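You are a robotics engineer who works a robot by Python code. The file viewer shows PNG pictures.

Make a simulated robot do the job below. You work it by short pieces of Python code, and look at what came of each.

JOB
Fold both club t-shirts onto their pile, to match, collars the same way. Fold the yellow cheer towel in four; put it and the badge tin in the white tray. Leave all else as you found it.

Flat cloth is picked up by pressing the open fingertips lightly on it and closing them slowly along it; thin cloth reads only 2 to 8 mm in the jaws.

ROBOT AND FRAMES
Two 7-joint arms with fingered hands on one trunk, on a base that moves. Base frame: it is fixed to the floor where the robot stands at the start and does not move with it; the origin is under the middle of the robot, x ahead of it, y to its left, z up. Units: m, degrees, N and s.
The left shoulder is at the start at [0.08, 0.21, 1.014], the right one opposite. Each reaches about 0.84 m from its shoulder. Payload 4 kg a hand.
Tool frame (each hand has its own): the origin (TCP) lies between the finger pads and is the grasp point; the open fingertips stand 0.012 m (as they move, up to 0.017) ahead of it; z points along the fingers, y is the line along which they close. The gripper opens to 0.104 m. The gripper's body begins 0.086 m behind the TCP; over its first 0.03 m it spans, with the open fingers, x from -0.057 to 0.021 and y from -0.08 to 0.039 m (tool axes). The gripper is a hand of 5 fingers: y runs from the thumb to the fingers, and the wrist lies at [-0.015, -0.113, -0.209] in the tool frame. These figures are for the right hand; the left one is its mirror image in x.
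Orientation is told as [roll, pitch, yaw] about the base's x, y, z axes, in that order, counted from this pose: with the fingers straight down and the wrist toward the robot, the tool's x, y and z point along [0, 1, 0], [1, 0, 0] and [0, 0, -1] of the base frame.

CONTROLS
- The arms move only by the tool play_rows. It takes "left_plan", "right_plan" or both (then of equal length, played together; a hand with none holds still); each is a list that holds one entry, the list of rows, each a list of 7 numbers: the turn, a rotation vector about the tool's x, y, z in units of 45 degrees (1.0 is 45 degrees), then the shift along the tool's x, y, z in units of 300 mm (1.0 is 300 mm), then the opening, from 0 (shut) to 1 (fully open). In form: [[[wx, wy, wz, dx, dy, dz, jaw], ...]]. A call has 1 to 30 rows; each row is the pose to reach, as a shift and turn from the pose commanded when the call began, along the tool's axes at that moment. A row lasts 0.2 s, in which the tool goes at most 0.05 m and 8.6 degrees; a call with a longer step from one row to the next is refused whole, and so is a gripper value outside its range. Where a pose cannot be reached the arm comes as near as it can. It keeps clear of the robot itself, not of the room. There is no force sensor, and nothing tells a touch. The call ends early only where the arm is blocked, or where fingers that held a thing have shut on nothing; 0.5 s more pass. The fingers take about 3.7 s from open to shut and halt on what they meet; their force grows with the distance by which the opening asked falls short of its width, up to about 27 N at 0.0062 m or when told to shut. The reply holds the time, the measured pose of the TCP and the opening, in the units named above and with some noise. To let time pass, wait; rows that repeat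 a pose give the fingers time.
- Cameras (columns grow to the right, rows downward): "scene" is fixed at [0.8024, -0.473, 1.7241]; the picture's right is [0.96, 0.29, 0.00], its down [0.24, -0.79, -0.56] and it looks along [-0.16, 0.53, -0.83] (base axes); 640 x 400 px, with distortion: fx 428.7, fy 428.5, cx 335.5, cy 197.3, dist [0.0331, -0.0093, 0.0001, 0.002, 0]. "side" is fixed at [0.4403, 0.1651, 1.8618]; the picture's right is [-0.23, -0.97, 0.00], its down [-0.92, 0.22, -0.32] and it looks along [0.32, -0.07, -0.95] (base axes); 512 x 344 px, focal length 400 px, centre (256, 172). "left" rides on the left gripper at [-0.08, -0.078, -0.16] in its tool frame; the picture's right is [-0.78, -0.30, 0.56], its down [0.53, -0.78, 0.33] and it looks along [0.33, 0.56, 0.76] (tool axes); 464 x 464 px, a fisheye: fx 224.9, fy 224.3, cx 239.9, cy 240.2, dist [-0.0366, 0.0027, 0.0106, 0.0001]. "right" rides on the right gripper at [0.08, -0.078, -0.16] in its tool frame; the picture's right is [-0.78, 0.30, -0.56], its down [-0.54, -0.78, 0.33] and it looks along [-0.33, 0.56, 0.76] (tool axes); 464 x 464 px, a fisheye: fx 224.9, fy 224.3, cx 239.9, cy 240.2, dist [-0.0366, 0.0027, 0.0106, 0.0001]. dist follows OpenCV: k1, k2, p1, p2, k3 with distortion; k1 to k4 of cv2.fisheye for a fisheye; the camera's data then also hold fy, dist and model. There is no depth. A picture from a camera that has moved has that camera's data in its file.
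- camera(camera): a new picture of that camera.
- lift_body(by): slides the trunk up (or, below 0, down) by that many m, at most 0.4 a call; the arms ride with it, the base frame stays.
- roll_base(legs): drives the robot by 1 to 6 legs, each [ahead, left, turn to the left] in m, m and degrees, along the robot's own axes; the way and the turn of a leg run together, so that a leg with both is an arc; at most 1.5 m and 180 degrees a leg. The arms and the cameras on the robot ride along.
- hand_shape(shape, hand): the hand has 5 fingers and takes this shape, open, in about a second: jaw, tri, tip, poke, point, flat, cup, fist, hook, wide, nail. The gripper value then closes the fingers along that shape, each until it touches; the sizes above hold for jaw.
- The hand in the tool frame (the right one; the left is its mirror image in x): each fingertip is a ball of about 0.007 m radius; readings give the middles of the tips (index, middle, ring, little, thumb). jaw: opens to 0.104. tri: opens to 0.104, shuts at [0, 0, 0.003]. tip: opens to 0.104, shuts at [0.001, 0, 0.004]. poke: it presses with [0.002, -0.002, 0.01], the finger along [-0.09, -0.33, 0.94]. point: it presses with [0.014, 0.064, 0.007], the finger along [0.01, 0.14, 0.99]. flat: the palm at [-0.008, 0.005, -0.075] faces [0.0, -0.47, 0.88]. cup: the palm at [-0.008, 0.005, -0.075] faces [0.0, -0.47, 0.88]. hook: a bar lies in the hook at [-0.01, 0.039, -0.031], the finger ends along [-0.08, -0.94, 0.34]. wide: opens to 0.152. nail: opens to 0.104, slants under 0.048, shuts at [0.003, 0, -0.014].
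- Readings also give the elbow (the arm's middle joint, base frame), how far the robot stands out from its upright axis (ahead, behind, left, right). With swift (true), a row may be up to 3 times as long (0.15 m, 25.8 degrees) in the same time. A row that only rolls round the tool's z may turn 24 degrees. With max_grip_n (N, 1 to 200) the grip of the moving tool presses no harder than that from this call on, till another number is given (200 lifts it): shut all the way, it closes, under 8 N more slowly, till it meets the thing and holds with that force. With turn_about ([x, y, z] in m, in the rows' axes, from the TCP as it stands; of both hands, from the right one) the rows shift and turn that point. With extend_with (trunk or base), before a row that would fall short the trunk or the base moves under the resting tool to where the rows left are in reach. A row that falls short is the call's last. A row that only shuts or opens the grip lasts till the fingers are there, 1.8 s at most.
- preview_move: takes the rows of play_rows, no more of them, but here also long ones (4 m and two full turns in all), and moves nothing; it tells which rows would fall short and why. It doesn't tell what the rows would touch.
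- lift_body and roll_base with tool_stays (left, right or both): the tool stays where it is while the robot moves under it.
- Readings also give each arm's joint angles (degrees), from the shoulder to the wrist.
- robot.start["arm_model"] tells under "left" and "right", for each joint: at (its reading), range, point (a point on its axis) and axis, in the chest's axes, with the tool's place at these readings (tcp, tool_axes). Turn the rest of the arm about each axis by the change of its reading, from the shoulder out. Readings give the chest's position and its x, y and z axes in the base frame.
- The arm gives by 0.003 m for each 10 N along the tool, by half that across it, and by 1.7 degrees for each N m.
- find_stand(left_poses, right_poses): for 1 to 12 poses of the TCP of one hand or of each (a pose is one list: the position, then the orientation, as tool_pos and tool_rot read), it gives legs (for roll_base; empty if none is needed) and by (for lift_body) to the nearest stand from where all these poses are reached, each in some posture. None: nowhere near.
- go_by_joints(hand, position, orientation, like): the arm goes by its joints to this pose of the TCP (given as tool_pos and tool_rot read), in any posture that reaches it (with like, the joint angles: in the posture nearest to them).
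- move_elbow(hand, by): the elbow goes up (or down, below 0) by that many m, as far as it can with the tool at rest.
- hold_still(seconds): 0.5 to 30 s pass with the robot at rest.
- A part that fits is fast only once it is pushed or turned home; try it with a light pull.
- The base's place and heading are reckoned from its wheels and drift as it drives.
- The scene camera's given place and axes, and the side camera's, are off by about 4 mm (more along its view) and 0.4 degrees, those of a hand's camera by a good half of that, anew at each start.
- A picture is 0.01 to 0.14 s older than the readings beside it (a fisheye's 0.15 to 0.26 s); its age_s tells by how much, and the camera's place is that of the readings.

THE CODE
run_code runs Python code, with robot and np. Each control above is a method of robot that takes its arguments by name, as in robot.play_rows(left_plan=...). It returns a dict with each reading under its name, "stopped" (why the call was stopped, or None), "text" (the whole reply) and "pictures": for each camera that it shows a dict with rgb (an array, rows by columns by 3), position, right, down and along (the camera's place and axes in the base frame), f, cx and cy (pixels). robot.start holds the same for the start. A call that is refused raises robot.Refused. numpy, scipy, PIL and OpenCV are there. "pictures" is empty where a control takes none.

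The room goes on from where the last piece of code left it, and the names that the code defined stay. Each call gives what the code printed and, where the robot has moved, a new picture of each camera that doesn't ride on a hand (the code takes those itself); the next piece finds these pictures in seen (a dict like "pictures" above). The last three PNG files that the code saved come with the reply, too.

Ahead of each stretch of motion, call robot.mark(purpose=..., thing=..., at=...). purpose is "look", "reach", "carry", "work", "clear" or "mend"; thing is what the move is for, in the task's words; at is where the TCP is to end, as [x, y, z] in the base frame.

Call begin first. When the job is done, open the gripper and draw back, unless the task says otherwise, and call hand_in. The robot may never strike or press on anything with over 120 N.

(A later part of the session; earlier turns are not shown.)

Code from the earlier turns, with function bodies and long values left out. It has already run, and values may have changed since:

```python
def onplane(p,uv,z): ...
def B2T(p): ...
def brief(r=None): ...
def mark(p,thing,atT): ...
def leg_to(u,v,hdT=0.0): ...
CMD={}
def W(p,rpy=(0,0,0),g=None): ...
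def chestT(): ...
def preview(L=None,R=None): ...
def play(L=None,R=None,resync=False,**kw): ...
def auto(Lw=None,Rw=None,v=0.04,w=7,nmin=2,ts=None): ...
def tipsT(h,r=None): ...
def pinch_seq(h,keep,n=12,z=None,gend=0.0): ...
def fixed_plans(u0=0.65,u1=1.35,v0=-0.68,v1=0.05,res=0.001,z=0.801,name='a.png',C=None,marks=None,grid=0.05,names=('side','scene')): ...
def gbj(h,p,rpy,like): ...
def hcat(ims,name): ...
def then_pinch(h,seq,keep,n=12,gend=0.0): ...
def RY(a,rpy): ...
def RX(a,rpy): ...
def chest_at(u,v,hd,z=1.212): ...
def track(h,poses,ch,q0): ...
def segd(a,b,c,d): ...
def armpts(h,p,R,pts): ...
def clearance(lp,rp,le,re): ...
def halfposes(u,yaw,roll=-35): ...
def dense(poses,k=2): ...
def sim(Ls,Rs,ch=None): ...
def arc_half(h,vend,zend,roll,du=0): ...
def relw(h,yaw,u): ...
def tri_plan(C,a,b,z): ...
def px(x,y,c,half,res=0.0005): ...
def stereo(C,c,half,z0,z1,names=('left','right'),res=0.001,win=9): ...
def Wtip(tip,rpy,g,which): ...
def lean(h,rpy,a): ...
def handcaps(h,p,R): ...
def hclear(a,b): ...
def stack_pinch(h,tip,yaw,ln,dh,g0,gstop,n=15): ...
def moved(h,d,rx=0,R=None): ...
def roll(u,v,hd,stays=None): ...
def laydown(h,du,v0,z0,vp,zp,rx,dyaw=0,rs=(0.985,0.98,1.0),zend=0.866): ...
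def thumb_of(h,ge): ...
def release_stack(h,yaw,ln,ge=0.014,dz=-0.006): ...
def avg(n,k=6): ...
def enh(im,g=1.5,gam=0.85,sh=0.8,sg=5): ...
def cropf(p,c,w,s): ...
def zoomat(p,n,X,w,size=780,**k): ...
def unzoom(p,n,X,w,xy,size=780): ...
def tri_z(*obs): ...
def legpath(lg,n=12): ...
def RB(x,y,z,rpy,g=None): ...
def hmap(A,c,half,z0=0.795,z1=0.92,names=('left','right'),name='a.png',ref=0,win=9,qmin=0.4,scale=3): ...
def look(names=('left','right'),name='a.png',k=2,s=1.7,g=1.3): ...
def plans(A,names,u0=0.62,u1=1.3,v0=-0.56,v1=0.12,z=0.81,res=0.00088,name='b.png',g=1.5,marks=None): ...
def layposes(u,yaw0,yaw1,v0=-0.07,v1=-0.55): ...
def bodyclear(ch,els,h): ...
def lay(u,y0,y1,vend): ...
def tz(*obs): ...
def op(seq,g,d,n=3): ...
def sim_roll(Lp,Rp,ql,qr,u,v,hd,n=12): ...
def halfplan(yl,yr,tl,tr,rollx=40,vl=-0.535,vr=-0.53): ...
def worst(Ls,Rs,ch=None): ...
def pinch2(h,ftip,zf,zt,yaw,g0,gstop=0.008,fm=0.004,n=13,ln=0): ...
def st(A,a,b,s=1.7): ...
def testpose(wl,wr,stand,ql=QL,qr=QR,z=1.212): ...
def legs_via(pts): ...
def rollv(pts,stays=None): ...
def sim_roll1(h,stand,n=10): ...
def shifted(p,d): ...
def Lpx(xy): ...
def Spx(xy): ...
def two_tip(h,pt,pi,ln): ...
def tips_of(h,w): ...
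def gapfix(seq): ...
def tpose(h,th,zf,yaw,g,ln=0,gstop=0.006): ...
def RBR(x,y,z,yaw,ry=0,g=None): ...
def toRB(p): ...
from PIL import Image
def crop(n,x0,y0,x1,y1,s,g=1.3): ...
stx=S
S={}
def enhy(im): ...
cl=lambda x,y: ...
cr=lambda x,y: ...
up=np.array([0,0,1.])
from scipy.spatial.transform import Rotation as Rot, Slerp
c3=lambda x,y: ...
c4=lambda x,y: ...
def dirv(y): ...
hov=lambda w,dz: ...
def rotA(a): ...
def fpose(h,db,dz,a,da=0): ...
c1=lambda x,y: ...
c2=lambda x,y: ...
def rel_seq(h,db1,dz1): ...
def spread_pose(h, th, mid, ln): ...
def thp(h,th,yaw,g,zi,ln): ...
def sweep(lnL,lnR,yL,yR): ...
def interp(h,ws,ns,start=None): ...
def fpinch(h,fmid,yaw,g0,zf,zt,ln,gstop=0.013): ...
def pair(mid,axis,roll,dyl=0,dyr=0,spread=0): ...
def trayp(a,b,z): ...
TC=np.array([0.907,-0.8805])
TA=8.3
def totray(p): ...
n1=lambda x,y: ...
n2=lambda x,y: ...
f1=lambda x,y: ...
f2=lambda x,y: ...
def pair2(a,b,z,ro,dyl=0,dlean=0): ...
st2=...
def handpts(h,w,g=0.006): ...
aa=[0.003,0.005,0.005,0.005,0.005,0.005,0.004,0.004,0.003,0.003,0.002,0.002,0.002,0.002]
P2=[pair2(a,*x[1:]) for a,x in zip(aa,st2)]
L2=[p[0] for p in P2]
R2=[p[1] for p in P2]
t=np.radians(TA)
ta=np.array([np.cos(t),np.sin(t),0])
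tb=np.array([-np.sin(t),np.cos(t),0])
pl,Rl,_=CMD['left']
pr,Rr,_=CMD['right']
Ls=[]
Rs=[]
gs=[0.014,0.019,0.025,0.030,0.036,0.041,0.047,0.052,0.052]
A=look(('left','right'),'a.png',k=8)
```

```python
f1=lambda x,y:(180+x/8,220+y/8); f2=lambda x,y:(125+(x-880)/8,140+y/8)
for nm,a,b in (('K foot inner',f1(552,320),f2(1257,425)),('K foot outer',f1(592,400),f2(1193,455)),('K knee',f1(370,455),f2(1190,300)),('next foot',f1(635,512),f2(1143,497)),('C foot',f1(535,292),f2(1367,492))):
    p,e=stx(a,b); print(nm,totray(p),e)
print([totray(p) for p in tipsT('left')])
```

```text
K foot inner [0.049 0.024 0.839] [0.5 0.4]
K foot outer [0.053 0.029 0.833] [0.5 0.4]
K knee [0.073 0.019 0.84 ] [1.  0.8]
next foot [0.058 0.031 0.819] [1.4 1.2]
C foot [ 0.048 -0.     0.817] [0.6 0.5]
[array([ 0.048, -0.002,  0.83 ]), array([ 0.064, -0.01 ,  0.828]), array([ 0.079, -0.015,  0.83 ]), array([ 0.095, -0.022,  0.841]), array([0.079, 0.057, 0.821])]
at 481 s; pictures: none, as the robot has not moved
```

```python
pl,Rl,gl=CMD['left']; pr,Rr,gr=CMD['right']
fm=tips_of('right',CMD['right'])[1]
def rpin(a,z,g=0.052):
    R=Rot.from_rotvec(ta*np.radians(a)).as_matrix()@Rr
    d=np.array([fm[0],fm[1],z])-tips_of('right',(pr,R,g))[1]
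    return (pr+d,R,g)
print(fm)
Rs=[rpin(4,0.8245),rpin(8,0.8205),rpin(9,0.818)]+[rpin(9,0.818)]*5
Ls=[(pl,Rl,gl),(pl+tb*0.001,Rl,gl),(pl+tb*0.005+up*0.001,Rl,gl)]+[(pl+tb*s+up*z+ta*0.002,Rl,gl) for s,z in ((0.012,0.002),(0.020,0.002),(0.028,0.001),(0.035,0.0),(0.041,0.001))]
# both rise
pe=Ls[-1][0]; pr2,Rr2,_=Rs[-1]
for dz,db in ((0.008,0.003),(0.022,0.004),(0.042,0.004),(0.062,0.002)):
    Ls.append((pe+up*dz+tb*db,Rl,gl)); Rs.append((pr2+up*dz,Rr2,0.052))
for h,w in (('left',Ls[7]),('right',Rs[3])):
    print(h,[(float(np.round(abs(p[0])+r,3)),float(np.round(p[1]+r,3)),float(np.round(p[2]-r,3))) for p,r in handpts(h,w,0.052)])
print(np.round(tips_of('right',Rs[3]),4))
print(preview(Ls,Rs)[:30]); sim(Ls,Rs)
```

```text
[ 0.8586 -0.895   0.8288]
left [(0.101, 0.024, 0.835), (0.102, 0.009, 0.851), (0.107, 0.009, 0.871), (0.125, 0.038, 0.906), (0.087, 0.103, 0.816), (0.098, 0.12, 0.832), (0.108, 0.127, 0.865), (0.118, 0.13, 0.904), (0.16, 0.124, 0.913)]
right [(0.086, -0.019, 0.817), (0.087, -0.036, 0.83), (0.095, -0.04, 0.85), (0.12, -0.02, 0.885), (0.081, 0.064, 0.812), (0.096, 0.076, 0.829), (0.111, 0.077, 0.861), (0.125, 0.071, 0.898), (0.168, 0.059, 0.9)]
[[ 0.8713 -0.885   0.823 ]
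 [ 0.8586 -0.895   0.818 ]
 [ 0.8454 -0.9065  0.817 ]
 [ 0.8251 -0.8348  0.8195]]
every row is in reach
left fin
left err 0.0002 margin 43 lowest elbow [ 0.88 -0.43  1.04] end q [ 63.  61. -86.  87.  98. -67. -53.] elb [ 0.89 -0.42  1.06]
right err 0.0002 margin 20 lowest elbow [ 0.46 -0.95  0.92] end q [ -4.  21. -59. 106. -18. -95.  82.] elb [ 0.5  -0.97  0.93]
clear 0.064
at 481 s; pictures: scene, side
```

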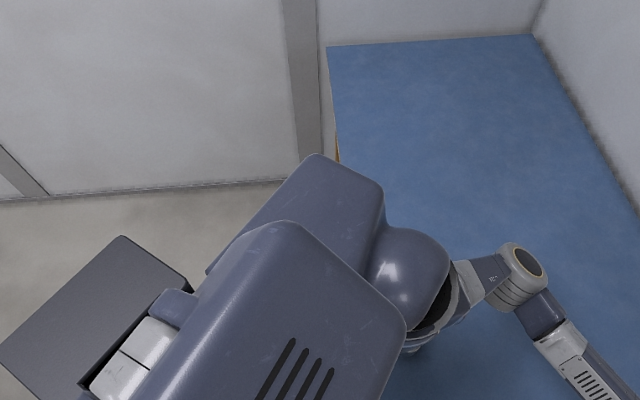

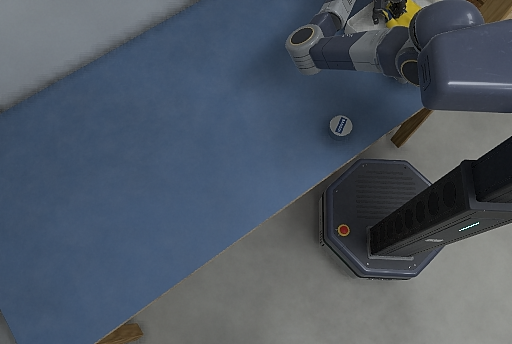

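```python
Rs=[(p+up*0.0007,R,g) for p,R,g in Rs]
L3=[]
for i,(p,R,g) in enumerate(Ls):
    a=min(8,1.2*i); R2=Rot.from_rotvec(ta*np.radians(a)).as_matrix()@R
    d=tips_of('left',(p,R,g))[1]-tips_of('left',(p,R2,g))[1]
    L3.append((p+d,R2,g))
print(preview(L3,Rs)[:30])
mark('work','yellow cheer towel',L3[7][0])
play(L3,Rs); brief()
A=look(('left','right'),'a.png',k=5)
plans(A,('left','right'),0.72,1.10,-1.10,-0.68,0.818,0.00055,'b.png',1.0,marks=None)
```

```text
every row is in reach
left fin
left T [ 0.9655 -0.8025  0.8974] rpyT [-9.100e+00 -1.000e-01 -1.042e+02] gap 0.0516 q [58.4, 65.2, -85.7, 85.4, 97.2, -71.0, -45.4] elb [ 0.91 -0.43  1.08]
right T [ 0.8459 -0.8598  0.8868] rpyT [ 16.7  -2.2 -52.4] gap 0.0478 q [-5.9, 21.7, -57.3, 105.9, -18.4, -95.9, 81.9] elb [ 0.5  -0.97  0.93]
base T [ 0.478 -0.682] -35.4 chest z 1.2111 clock 483.5 stopped None
at 483 s; pictures: scene, side, a.png, b.png
```

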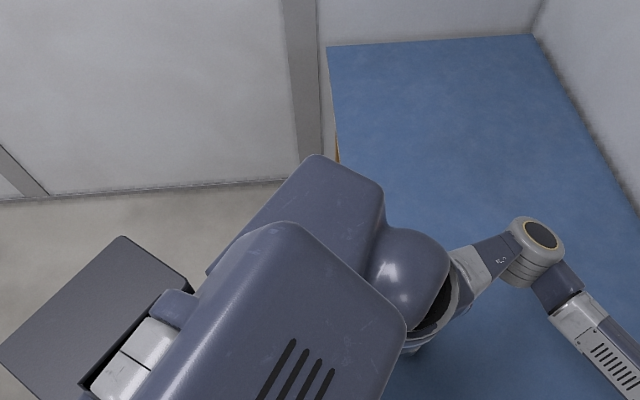

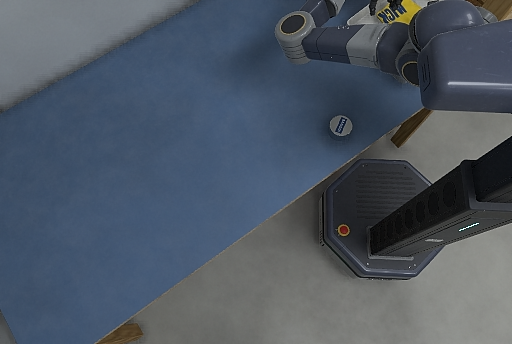

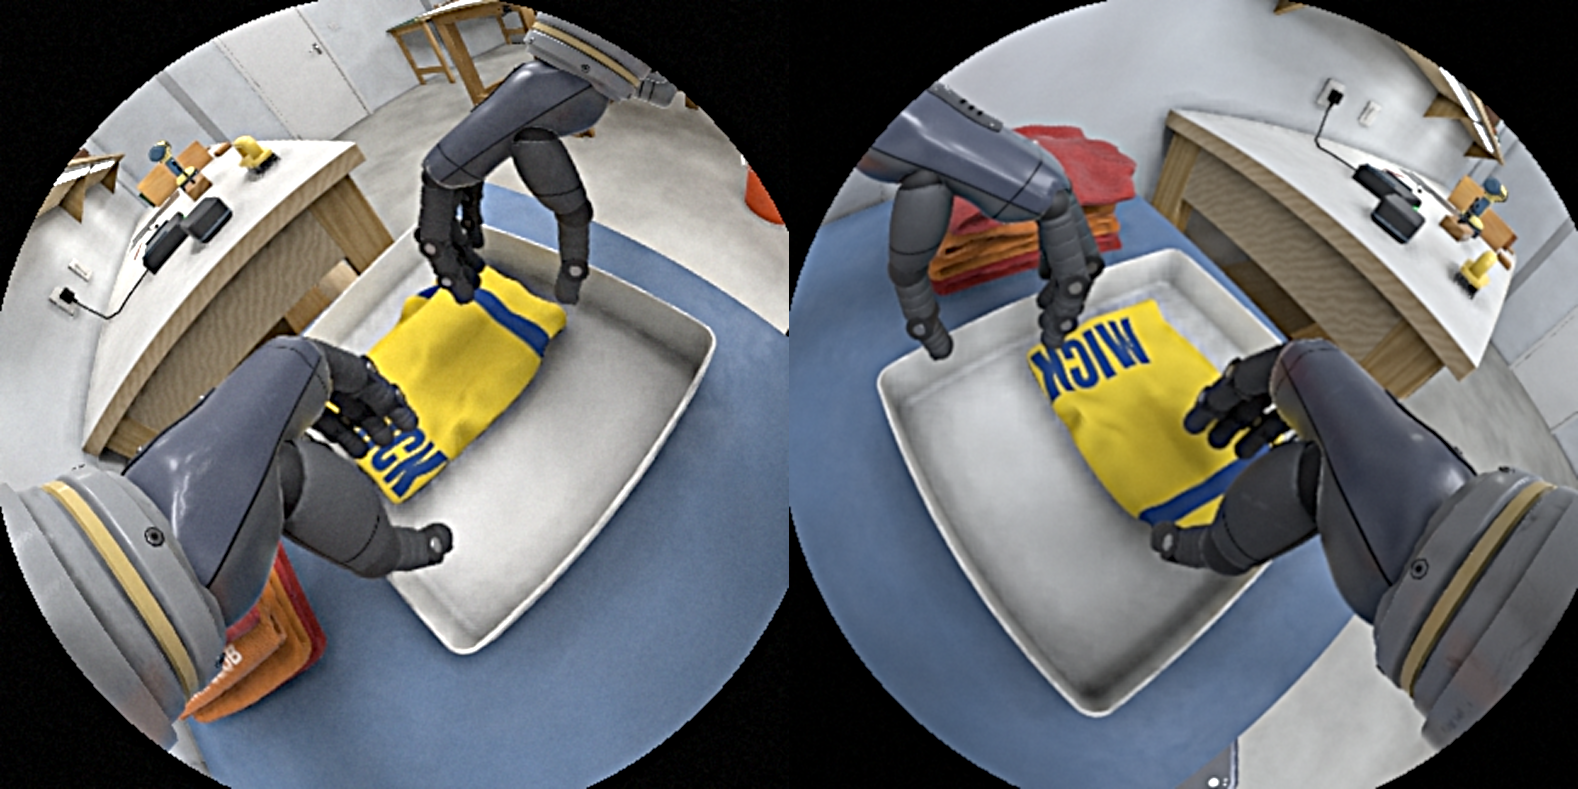

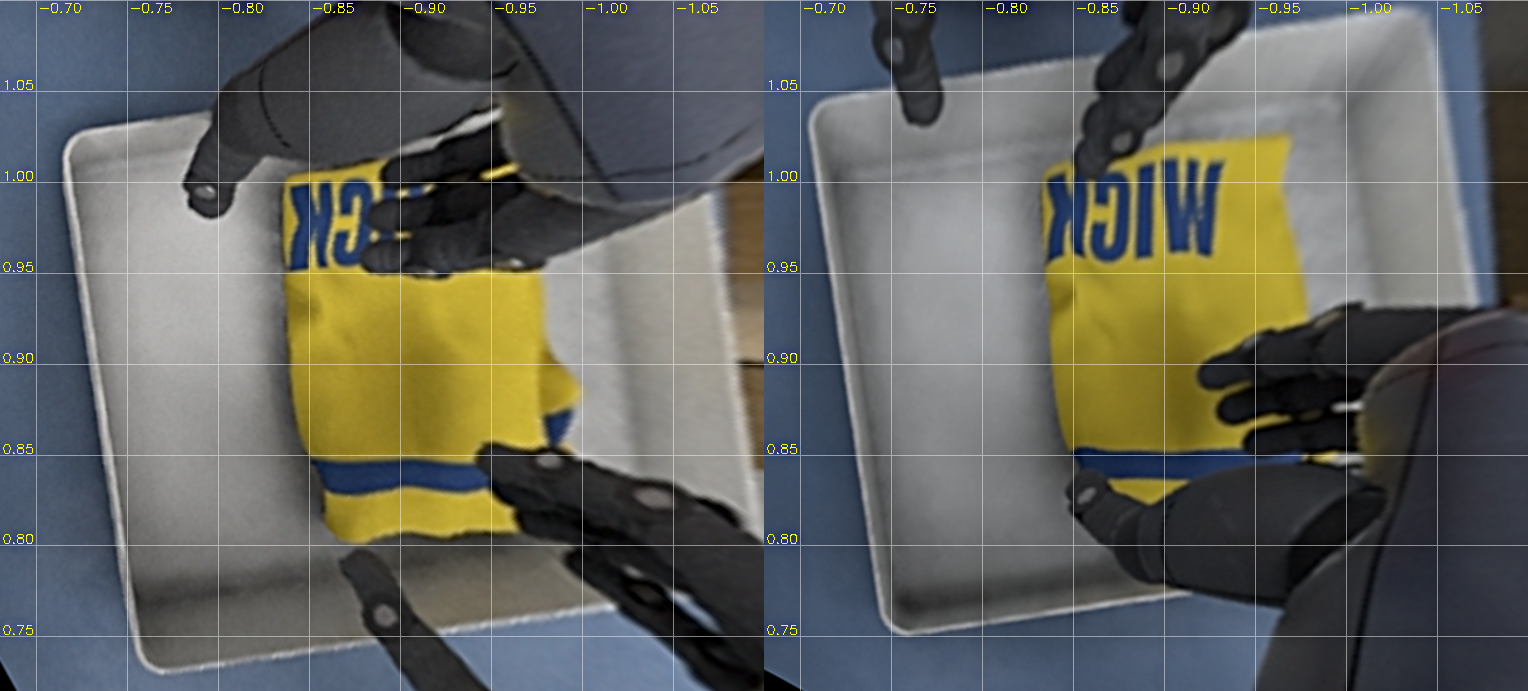

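```python
print('bucket',B2T(onplane(A['left'],np.array([765/1.7,215/1.7]),0.0)),B2T(onplane(A['left'],np.array([750/1.7,170/1.7]),0.25)))
fixed_plans(0.63,0.85,-0.60,-0.38,0.0003,0.84,'b.png',names=('side',))
r=S['r']; ql=r['left_joint angles']; qr=r['right_joint angles']
for stand in ((0.36,-0.53,0),(0.38,-0.56,5),(0.40,-0.50,-8),(0.38,-0.58,0)):
    print(stand)
    hd=np.radians(stand[2]); lp=np.array(stand[:2])+0.36*np.array([np.cos(hd),np.sin(hd)])+0.36*np.array([-np.sin(hd),np.cos(hd)])
    wl=W((*lp,0.97),(0,0,stand[2]-35),0.05)
    for p,y in (((0.73,-0.48,0.94),25),((0.73,-0.48,0.822),25),((0.894,-0.79,0.92),10),((0.894,-0.79,0.828),10)):
        t=testpose(wl,W(p,(0,0,y),0.09),stand,ql,qr); print('   ',[float(x) for x in t[:6]],t[6],t[7],t[9])
```

```text
bucket [[-0.74473379 -1.02903778  0.        ]] [[-0.62164448 -1.11114696  0.25      ]]
(0.36, -0.53, 0)
    [0.0002, 0.0002, 3.0, 14.0, 0.174, 0.201] [ 0.36 -0.07  1.07] [ 0.59 -0.76  0.95] [   2.   31.  -59.  116.    6. -101.   38.]
    [0.0002, 0.0, 3.0, 39.0, 0.232, 0.239] [ 0.36 -0.07  1.07] [ 0.47 -0.77  0.92] [ 16.   9. -68. 106.  -9. -76.  28.]
    [0.0002, 0.0002, 3.0, 30.0, 0.32, 0.502] [ 0.36 -0.07  1.07] [ 0.54 -0.85  0.95] [ 44.  34. -40.  98.  28. -85.  -4.]
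    [0.0002, 0.0, 3.0, 44.0, 0.32, 0.5] [ 0.36 -0.07  1.07] [ 0.5  -0.82  0.93] [ 46.  23. -42.  90.  23. -71. -12.]
(0.38, -0.56, 5)
    [0.0002, 0.0001, 3.0, 10.0, 0.162, 0.192] [ 0.34 -0.1   1.07] [ 0.62 -0.76  0.95] [  -1.   30.  -59.  118.    1. -105.   44.]
    [0.0002, 0.0, 3.0, 36.0, 0.228, 0.231] [ 0.34 -0.1   1.07] [ 0.5  -0.78  0.91] [ 15.   6. -68. 107. -15. -79.  34.]
    [0.0002, 0.0, 3.0, 25.0, 0.32, 0.506] [ 0.34 -0.1   1.07] [ 0.56 -0.85  0.94] [ 47.  26. -38. 107.  23. -90.  -5.]
    [0.0002, 0.0, 3.0, 41.0, 0.32, 0.504] [ 0.34 -0.1   1.07] [ 0.51 -0.81  0.92] [ 47.  13. -36.  99.  17. -74. -14.]
(0.4, -0.5, -8)
    [0.0002, 0.0, 3.0, 13.0, 0.138, 0.203] [ 0.46 -0.04  1.07] [ 0.58 -0.75  0.94] [   1.   28.  -62.  121.    6. -102.   36.]
    [0.0002, 0.0001, 3.0, 37.0, 0.218, 0.241] [ 0.46 -0.04  1.07] [ 0.43 -0.73  0.91] [ 18.  -1. -69. 110. -12. -74.  17.]
    [0.0002, 0.0003, 3.0, 30.0, 0.32, 0.474] [ 0.46 -0.04  1.07] [ 0.54 -0.84  0.96] [ 42.  34. -43.  99.  31. -85.  -6.]
    [0.0002, 0.0, 3.0, 44.0, 0.32, 0.472] [ 0.46 -0.04  1.07] [ 0.5  -0.81  0.93] [ 44.  23. -45.  91.  26. -71. -15.]
(0.38, -0.58, 0)
    [0.0002, 0.0, 3.0, 12.0, 0.137, 0.151] [ 0.38 -0.12  1.07] [ 0.63 -0.78  0.96] [  -9.   36.  -58.  111.    5. -103.   47.]
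    [0.0002, 0.0001, 3.0, 35.0, 0.194, 0.197] [ 0.38 -0.12  1.07] [ 0.55 -0.81  0.93] [  2.  19. -69. 101.  -8. -80.  44.]
    [0.0002, 0.0, 3.0, 28.0, 0.32, 0.451] [ 0.38 -0.12  1.07] [ 0.56 -0.89  0.94] [ 40.  30. -43. 104.  22. -87.   3.]
    [0.0002, 0.0001, 3.0, 43.0, 0.32, 0.449] [ 0.38 -0.12  1.07] [ 0.51 -0.85  0.92] [ 43.  18. -45.  96.  16. -72.  -5.]
at 483 s; pictures: b.png
```

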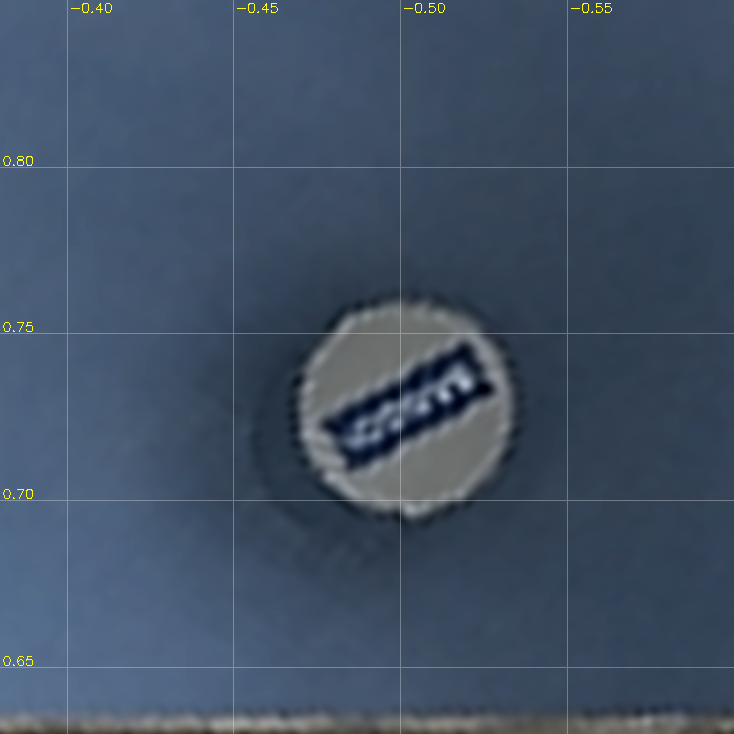

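```python
stand=(0.37,-0.54,0)
def relp(x,y,z,yaw,g):
    r=S['r']; bx,by,bh=0.478,-0.682,-35.4; t=np.radians(bh)
    return W((bx+x*np.cos(t)-y*np.sin(t),by+x*np.sin(t)+y*np.cos(t),z),(0,0,bh+yaw),g)
wl=relp(0.48,0.28,0.975,-60,0.052); wr=relp(0.355,0.055,0.925,22,0.096)
Ls,Rs=auto([wl],[wr],v=0.02,w=6.5,nmin=9)
print(len(Ls),preview(Ls,Rs)[:30]); sim(Ls,Rs)
print([float(np.round(tips_of('right',w)[:,2].min(),3)) for w in Rs],[tuple(totray(tips_of('right',w)[3])) for w in Rs[::2]])
print(np.round(legpath(leg_to(*stand)),3)[[0,5,11]], leg_to(*stand))
```

```text
9 every row is in reach
left fin
left err 0.0003 margin 37 lowest elbow [ 0.91 -0.43  1.09] end q [ 70.  73. -78.  90.  98. -74. -44.] elb [ 0.89 -0.38  1.12]
right err 0.0002 margin 14 lowest elbow [ 0.5  -0.96  0.93] end q [   1.   28.  -61.  117.    0. -101.   42.] elb [ 0.52 -0.99  0.94]
clear 0.082
[0.883, 0.888, 0.893, 0.898, 0.904, 0.909, 0.914, 0.919, 0.921] [(np.float64(-0.08), np.float64(0.059), np.float64(0.885)), (np.float64(-0.097), np.float64(0.065), np.float64(0.893)), (np.float64(-0.119), np.float64(0.071), np.float64(0.904)), (np.float64(-0.14), np.float64(0.073), np.float64(0.914)), (np.float64(-0.153), np.float64(0.074), np.float64(0.922))]
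[[  0.47   -0.67  -32.      0.467]
 [  0.44   -0.6   -18.      0.399]
 [  0.37   -0.54    0.      0.3  ]] [-0.1486653748876599, 0.10409837693439361, 35.45]
at 483 s; pictures: scene, side
```

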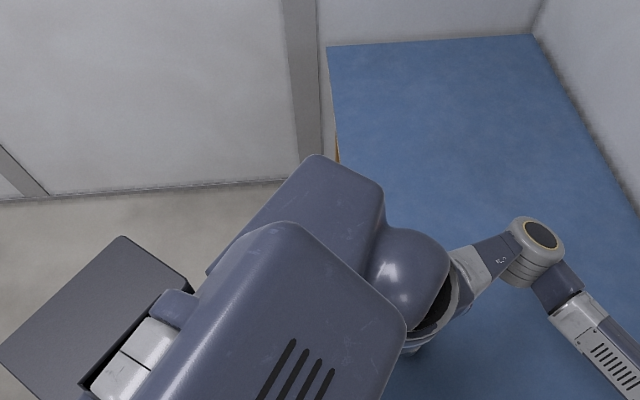

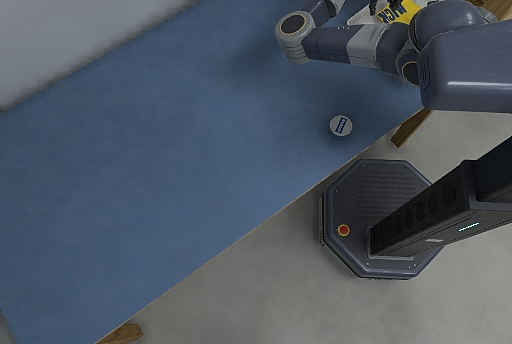

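```python
mark('reach','badge tin',(0.728,-0.485,0.822))
play(Ls,Rs)
roll(*stand); brief()
A=look(('left','right'),'a.png',k=6)
plans(A,('left','right'),0.64,0.84,-0.59,-0.39,0.84,0.00028,'b.png',1.0,marks=None)
```

```text
left T [ 0.8445 -0.2594  0.9747] rpyT [ -0.1  -0.1 -60.2] gap 0.0516 q [70.6, 73.8, -78.9, 90.0, 99.4, -73.9, -45.4] elb [ 0.52 -0.06  1.12]
right T [ 0.7198 -0.4848  0.9251] rpyT [ 0.1  0.1 21.9] gap 0.0932 q [0.8, 28.8, -62.3, 116.6, 1.0, -101.9, 43.6] elb [ 0.58 -0.77  0.94]
base T [ 0.369 -0.545] 0.1 chest z 1.2113 clock 488.4 stopped None
at 488 s; pictures: scene, side, a.png, b.png
```

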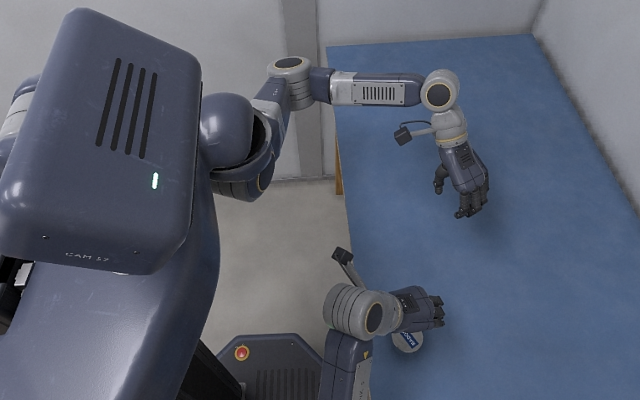

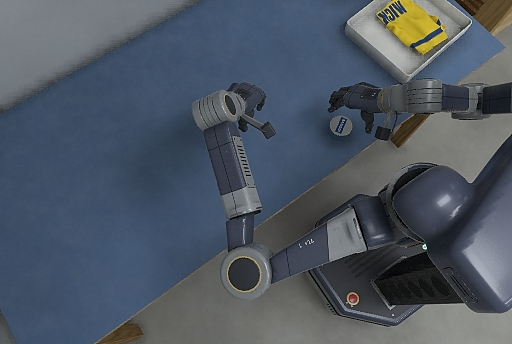

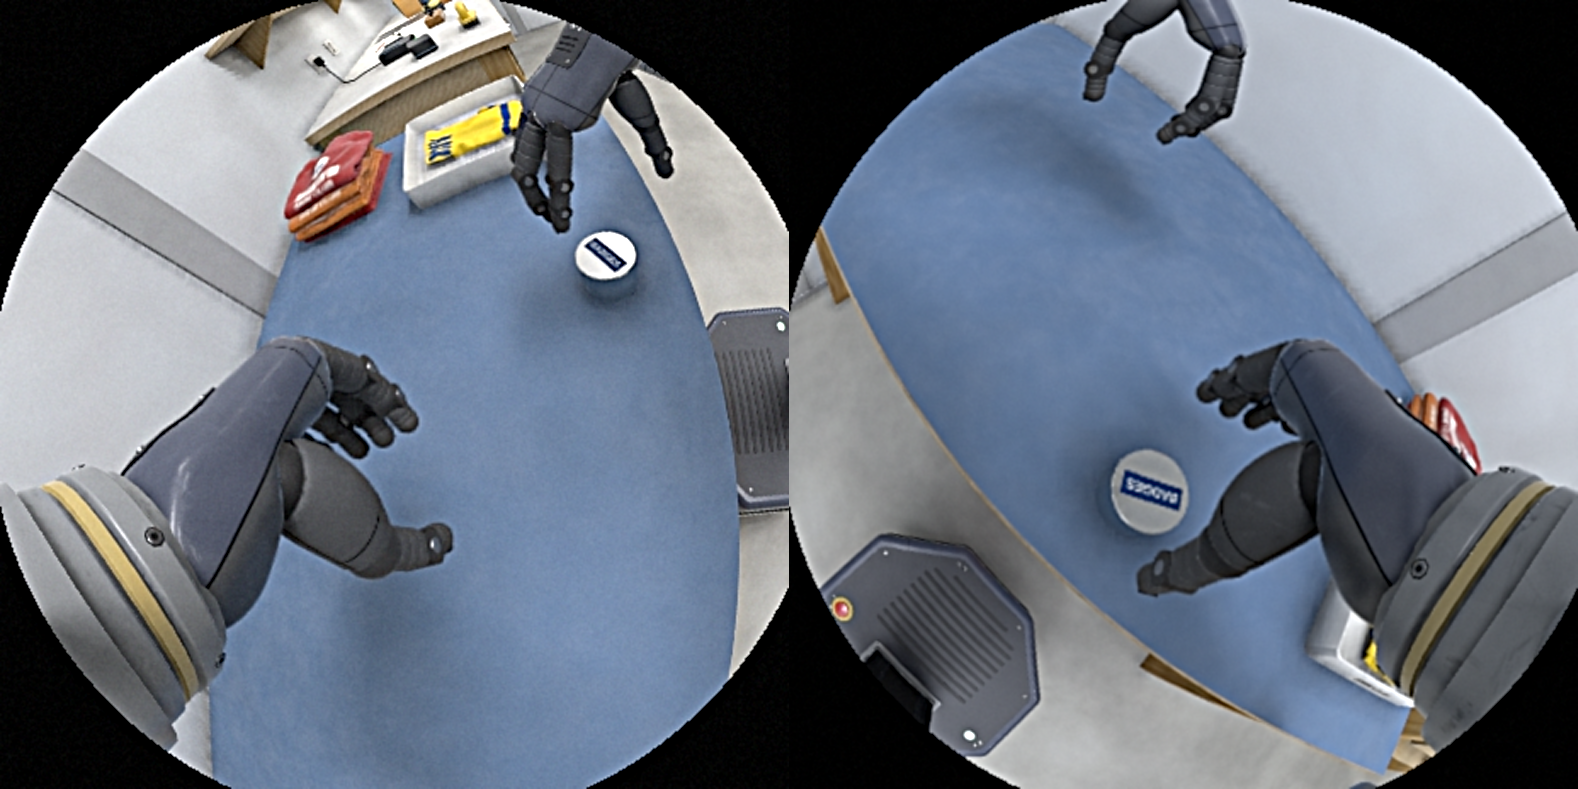

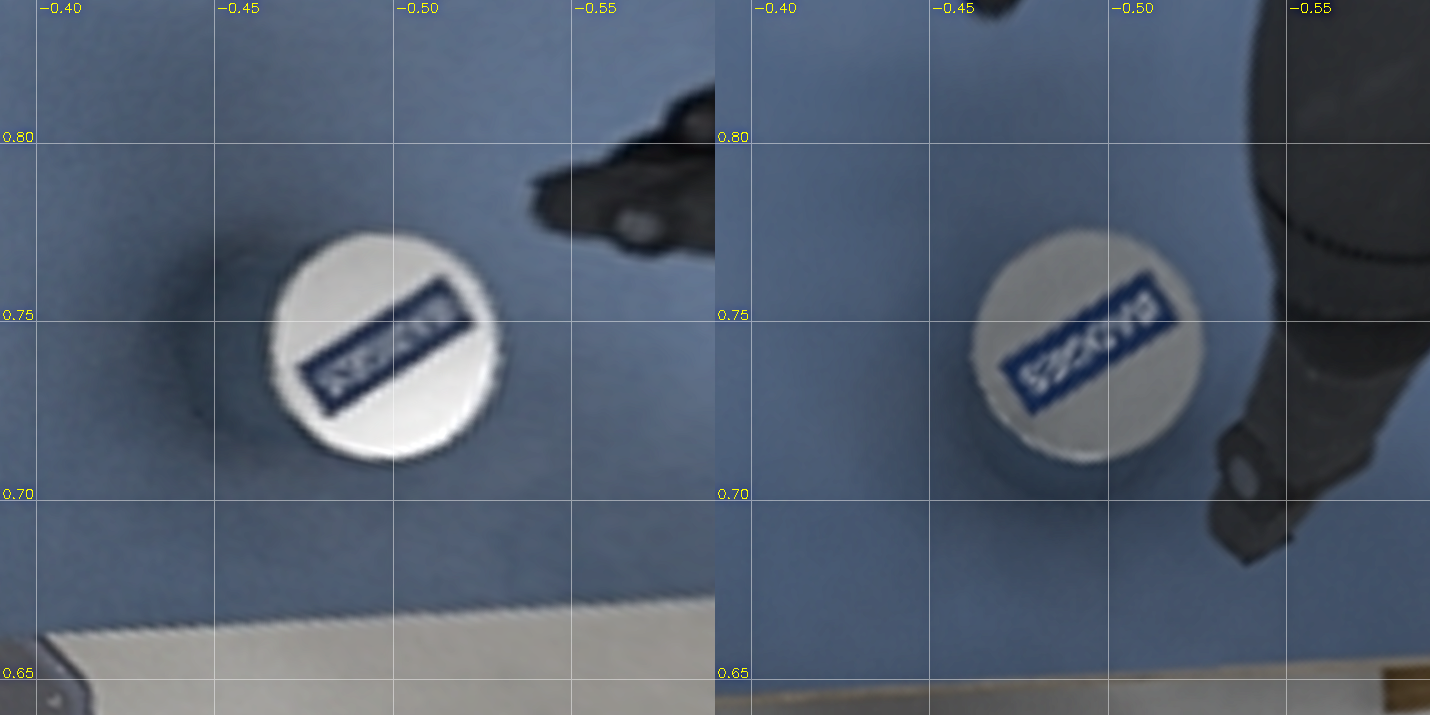

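```python
plans(A,('left','right'),0.70,1.12,-1.10,-0.68,0.86,0.00055,'c.png',1.0,marks=None)
pt=np.array([0.7405,-0.4895,0.823]); R22=W(pt,(0,0,22))[1]
p0=CMD['right'][0]
Rs=[]
for f,z,g in ((0.3,0.921,0.096),(0.65,0.910,0.096),(0.9,0.894,0.096),(1,0.875,0.096),(1,0.856,0.096),(1,0.841,0.091),(1,0.830,0.086),(1,0.824,0.081),(1,0.823,0.076)):
    p=p0+(pt-p0)*f; p[2]=z; Rs.append((p,R22,g))
Rs+=[(pt,R22,0.0)]
print(preview(None,Rs)[:30])
mark('reach','badge tin',pt)
play(None,Rs,max_grip_n=14); brief()
print(tipsT('right').round(4))
A=look(('left','right'),'a.png',k=3)
```

```text
every row is in reach
right fi
left T [ 0.8444 -0.2593  0.9747] rpyT [ -0.1  -0.1 -60.2] gap 0.0516 q [70.6, 73.9, -78.9, 89.9, 99.4, -73.9, -45.4] elb [ 0.52 -0.06  1.12]
right T [ 0.7401 -0.4893  0.8232] rpyT [ 0.2  0.1 21.8] gap 0.0527 q [15.6, 12.4, -70.3, 105.2, -9.0, -78.6, 35.3] elb [ 0.5  -0.79  0.92]
base T [ 0.369 -0.545] 0.1 chest z 1.2112 clock 492.4 stopped None
[[ 0.7687 -0.4712  0.8195]
 [ 0.7771 -0.4869  0.8187]
 [ 0.7764 -0.5053  0.8231]
 [ 0.7839 -0.5175  0.8347]
 [ 0.7072 -0.5024  0.8201]]
at 492 s; pictures: scene, side, c.png, a.png
```

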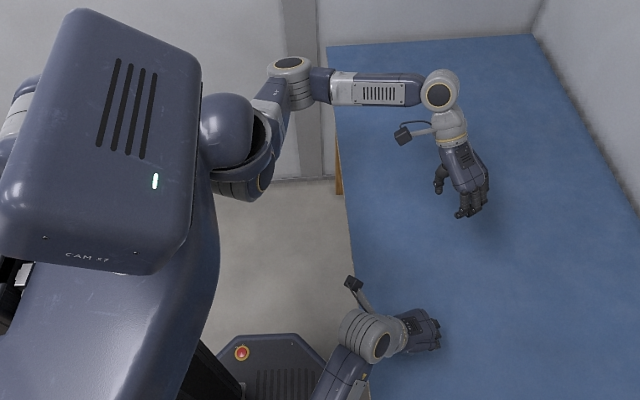

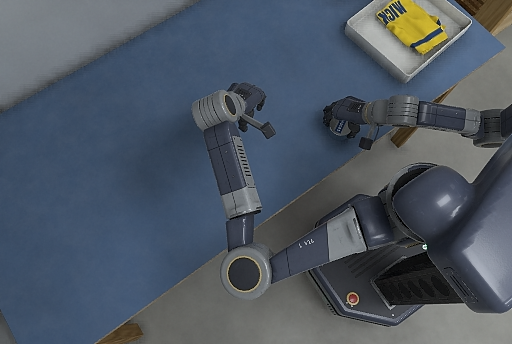

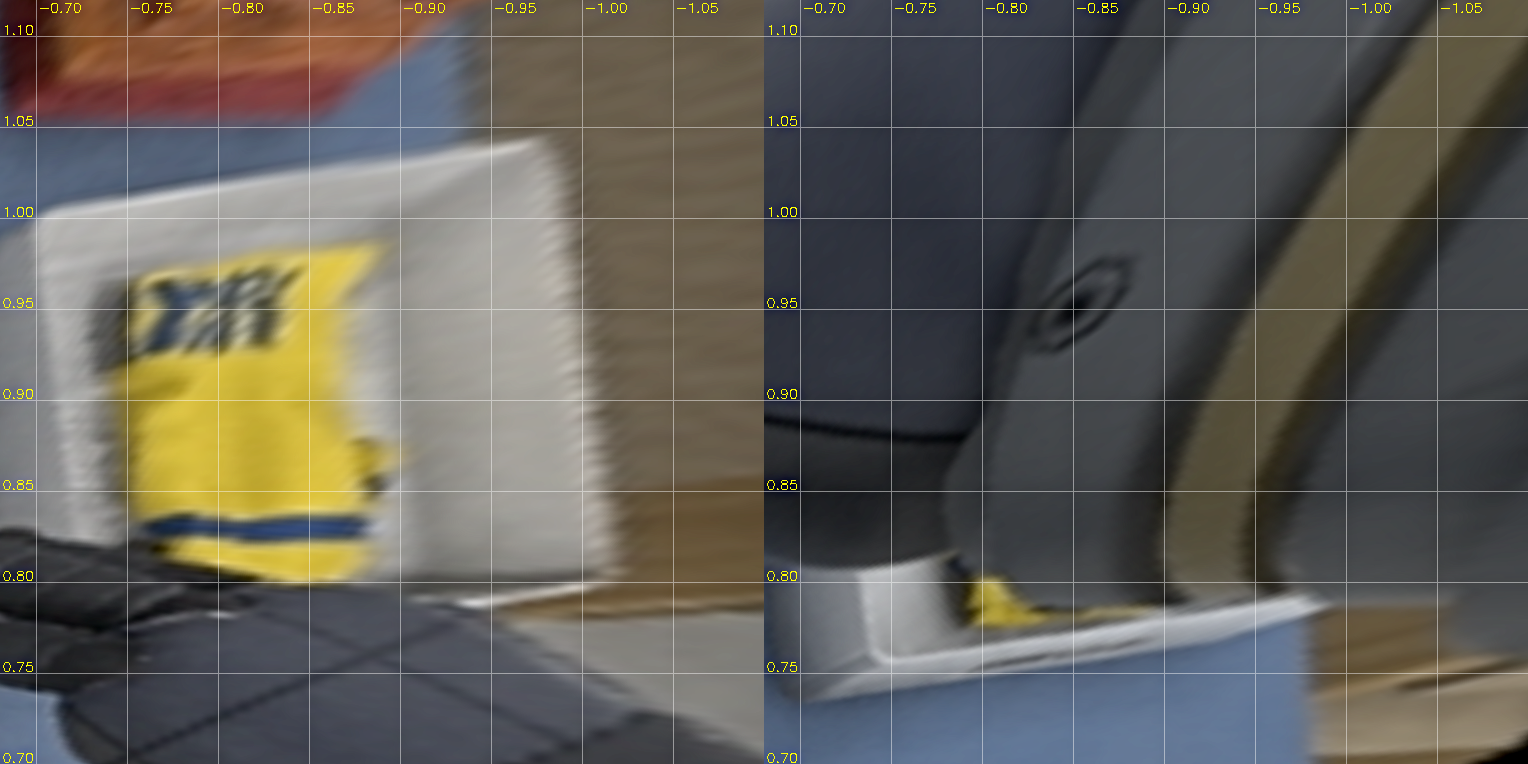

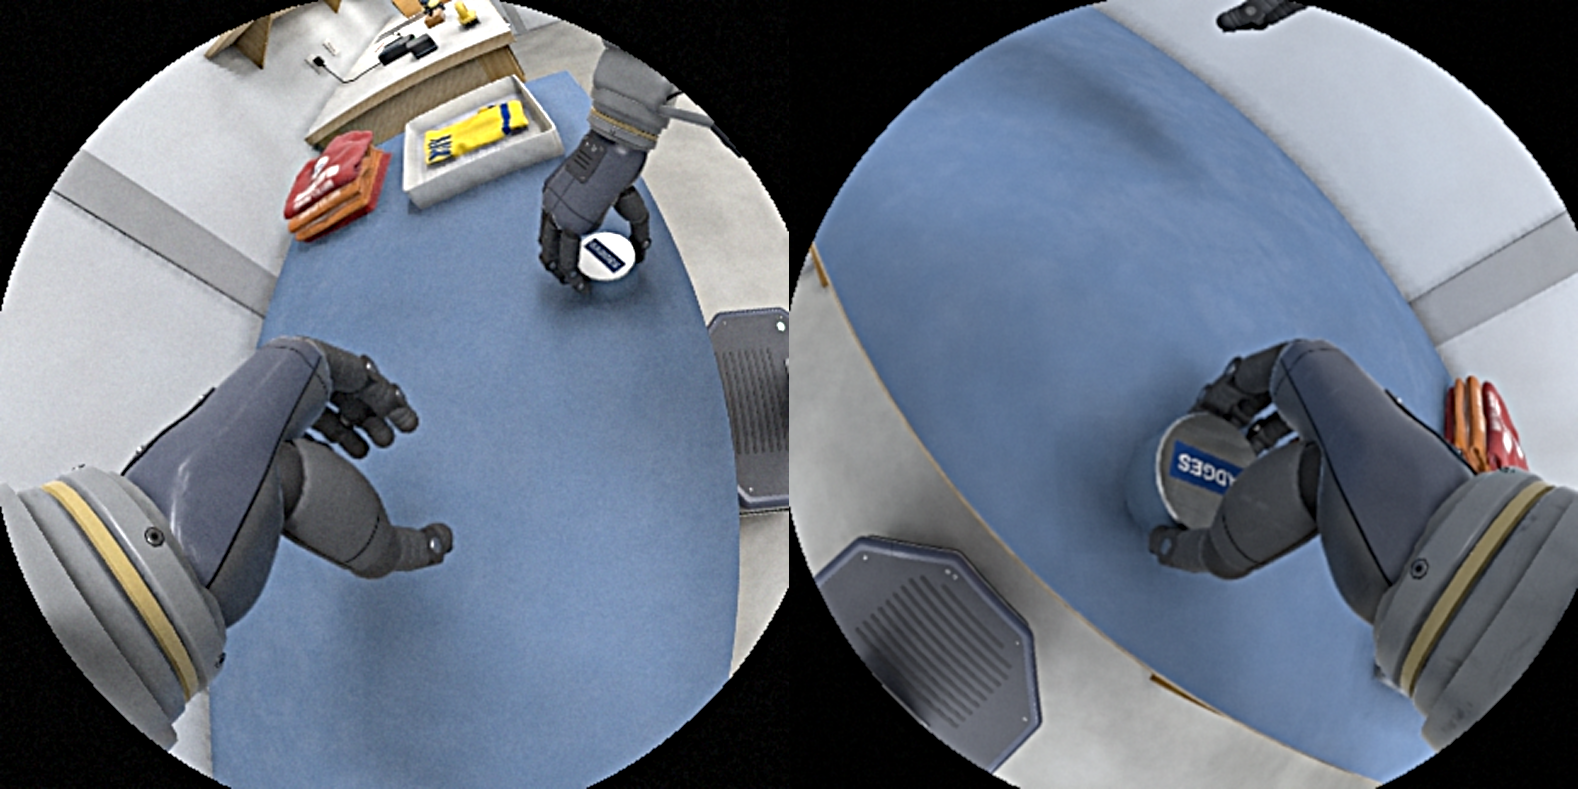

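```python
print(brief())
print(CMD)
print(TC,TA)
```

```text
left T [ 0.8444 -0.2593  0.9747] rpyT [ -0.1  -0.1 -60.2] gap 0.0516 q [70.6, 73.9, -78.9, 89.9, 99.4, -73.9, -45.4] elb [ 0.52 -0.06  1.12]
right T [ 0.7401 -0.4893  0.8232] rpyT [ 0.2  0.1 21.8] gap 0.0527 q [15.6, 12.4, -70.3, 105.2, -9.0, -78.6, 35.3] elb [ 0.5  -0.79  0.92]
base T [ 0.369 -0.545] 0.1 chest z 1.2112 clock 492.4 stopped None
None
{'left': (array([ 0.84449384, -0.25938582,  0.9747    ]), array([[ 8.67331627e-01,  4.97730282e-01, -6.45075370e-04],
       [ 4.97727640e-01, -8.67330110e-01, -2.38247995e-03],
       [-1.74532571e-03,  1.74532837e-03, -9.99996954e-01]]), np.float64(0.052)), 'right': (array([ 0.7405, -0.4895,  0.823 ]), array([[-0.37460659,  0.92718385,  0.        ],
       [ 0.92718385,  0.37460659,  0.        ],
       [ 0.        ,  0.        , -1.        ]]), 0.0)}
[ 0.907  -0.8805] 8.3
at 492 s; pictures: none, as the robot has not moved
```

```python
mark('carry','badge tin',trayp(0,0.092,0.829))
w1=W((0.7405,-0.4895,0.86),(0,0,22),0.0)
w2=W((0.775,-0.555,0.925),(0,0,19),0.0)
Ls,Rs=auto(None,[w1,w2],v=0.022,w=5)
print(len(Rs), preview(None,Rs)[:100])
r=play(None,Rs)
brief()
A=look(('left','right'),'a.png',k=2)
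```

```text
8 every row is in reach
right fingertips at the last pose, as now bent (base frame): [[0.949, -0.189, 
left T [ 0.8444 -0.2593  0.9747] rpyT [ -0.1  -0.1 -60.2] gap 0.0516 q [70.7, 73.8, -78.9, 90.0, 99.4, -73.9, -45.5] elb [ 0.52 -0.06  1.12]
right T [ 0.7742 -0.5555  0.9251] rpyT [ 0.   0.2 19.2] gap 0.0524 q [17.1, 25.9, -59.2, 117.6, 6.2, -97.0, 29.8] elb [ 0.56 -0.8   0.94]
base T [ 0.369 -0.545] 0.1 chest z 1.2114 clock 494.5 stopped None
at 494 s; pictures: scene, side, a.png
```

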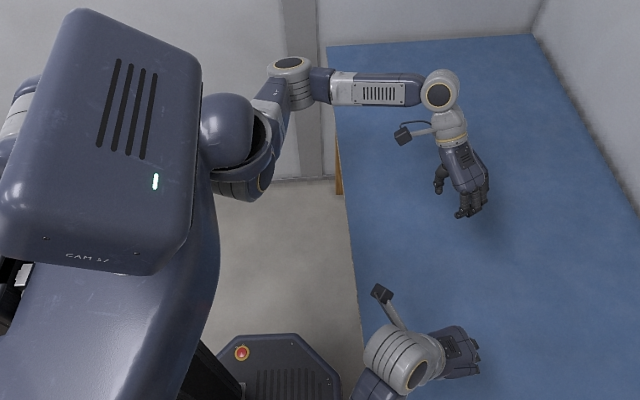

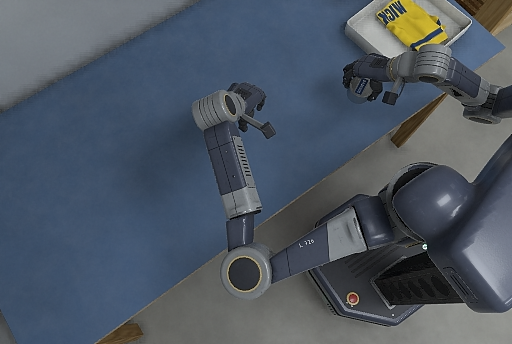

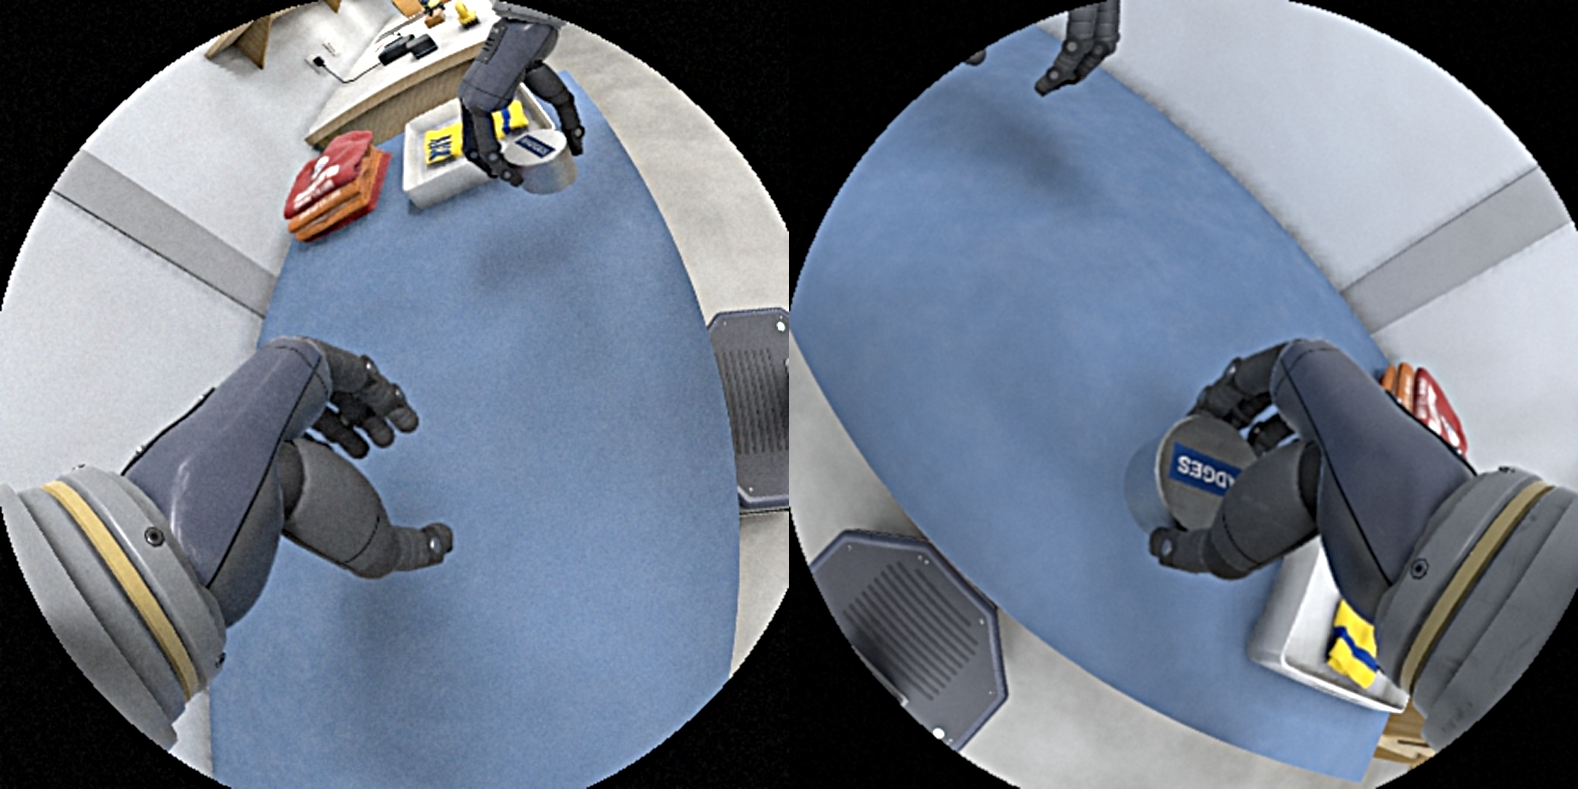

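```python
A=look(('left','right'),'a.png',k=4)
plans(A,('left','right'),0.65,1.15,-1.1,-0.6,0.855,0.0007,'b.png',1.2)
fixed_plans(0.65,1.15,-1.1,-0.6,0.0007,0.855,'c.png',names=('side',))
print([trayp(a,b,0.855).round(3) for a,b in ((.125,.143),(-.125,.143),(-.125,-.143),(.125,-.143))])
```

```text
[array([ 1.01 , -0.721,  0.855]), array([ 0.763, -0.757,  0.855]), array([ 0.804, -1.04 ,  0.855]), array([ 1.051, -1.004,  0.855])]
at 494 s; pictures: a.png, b.png, c.png
```

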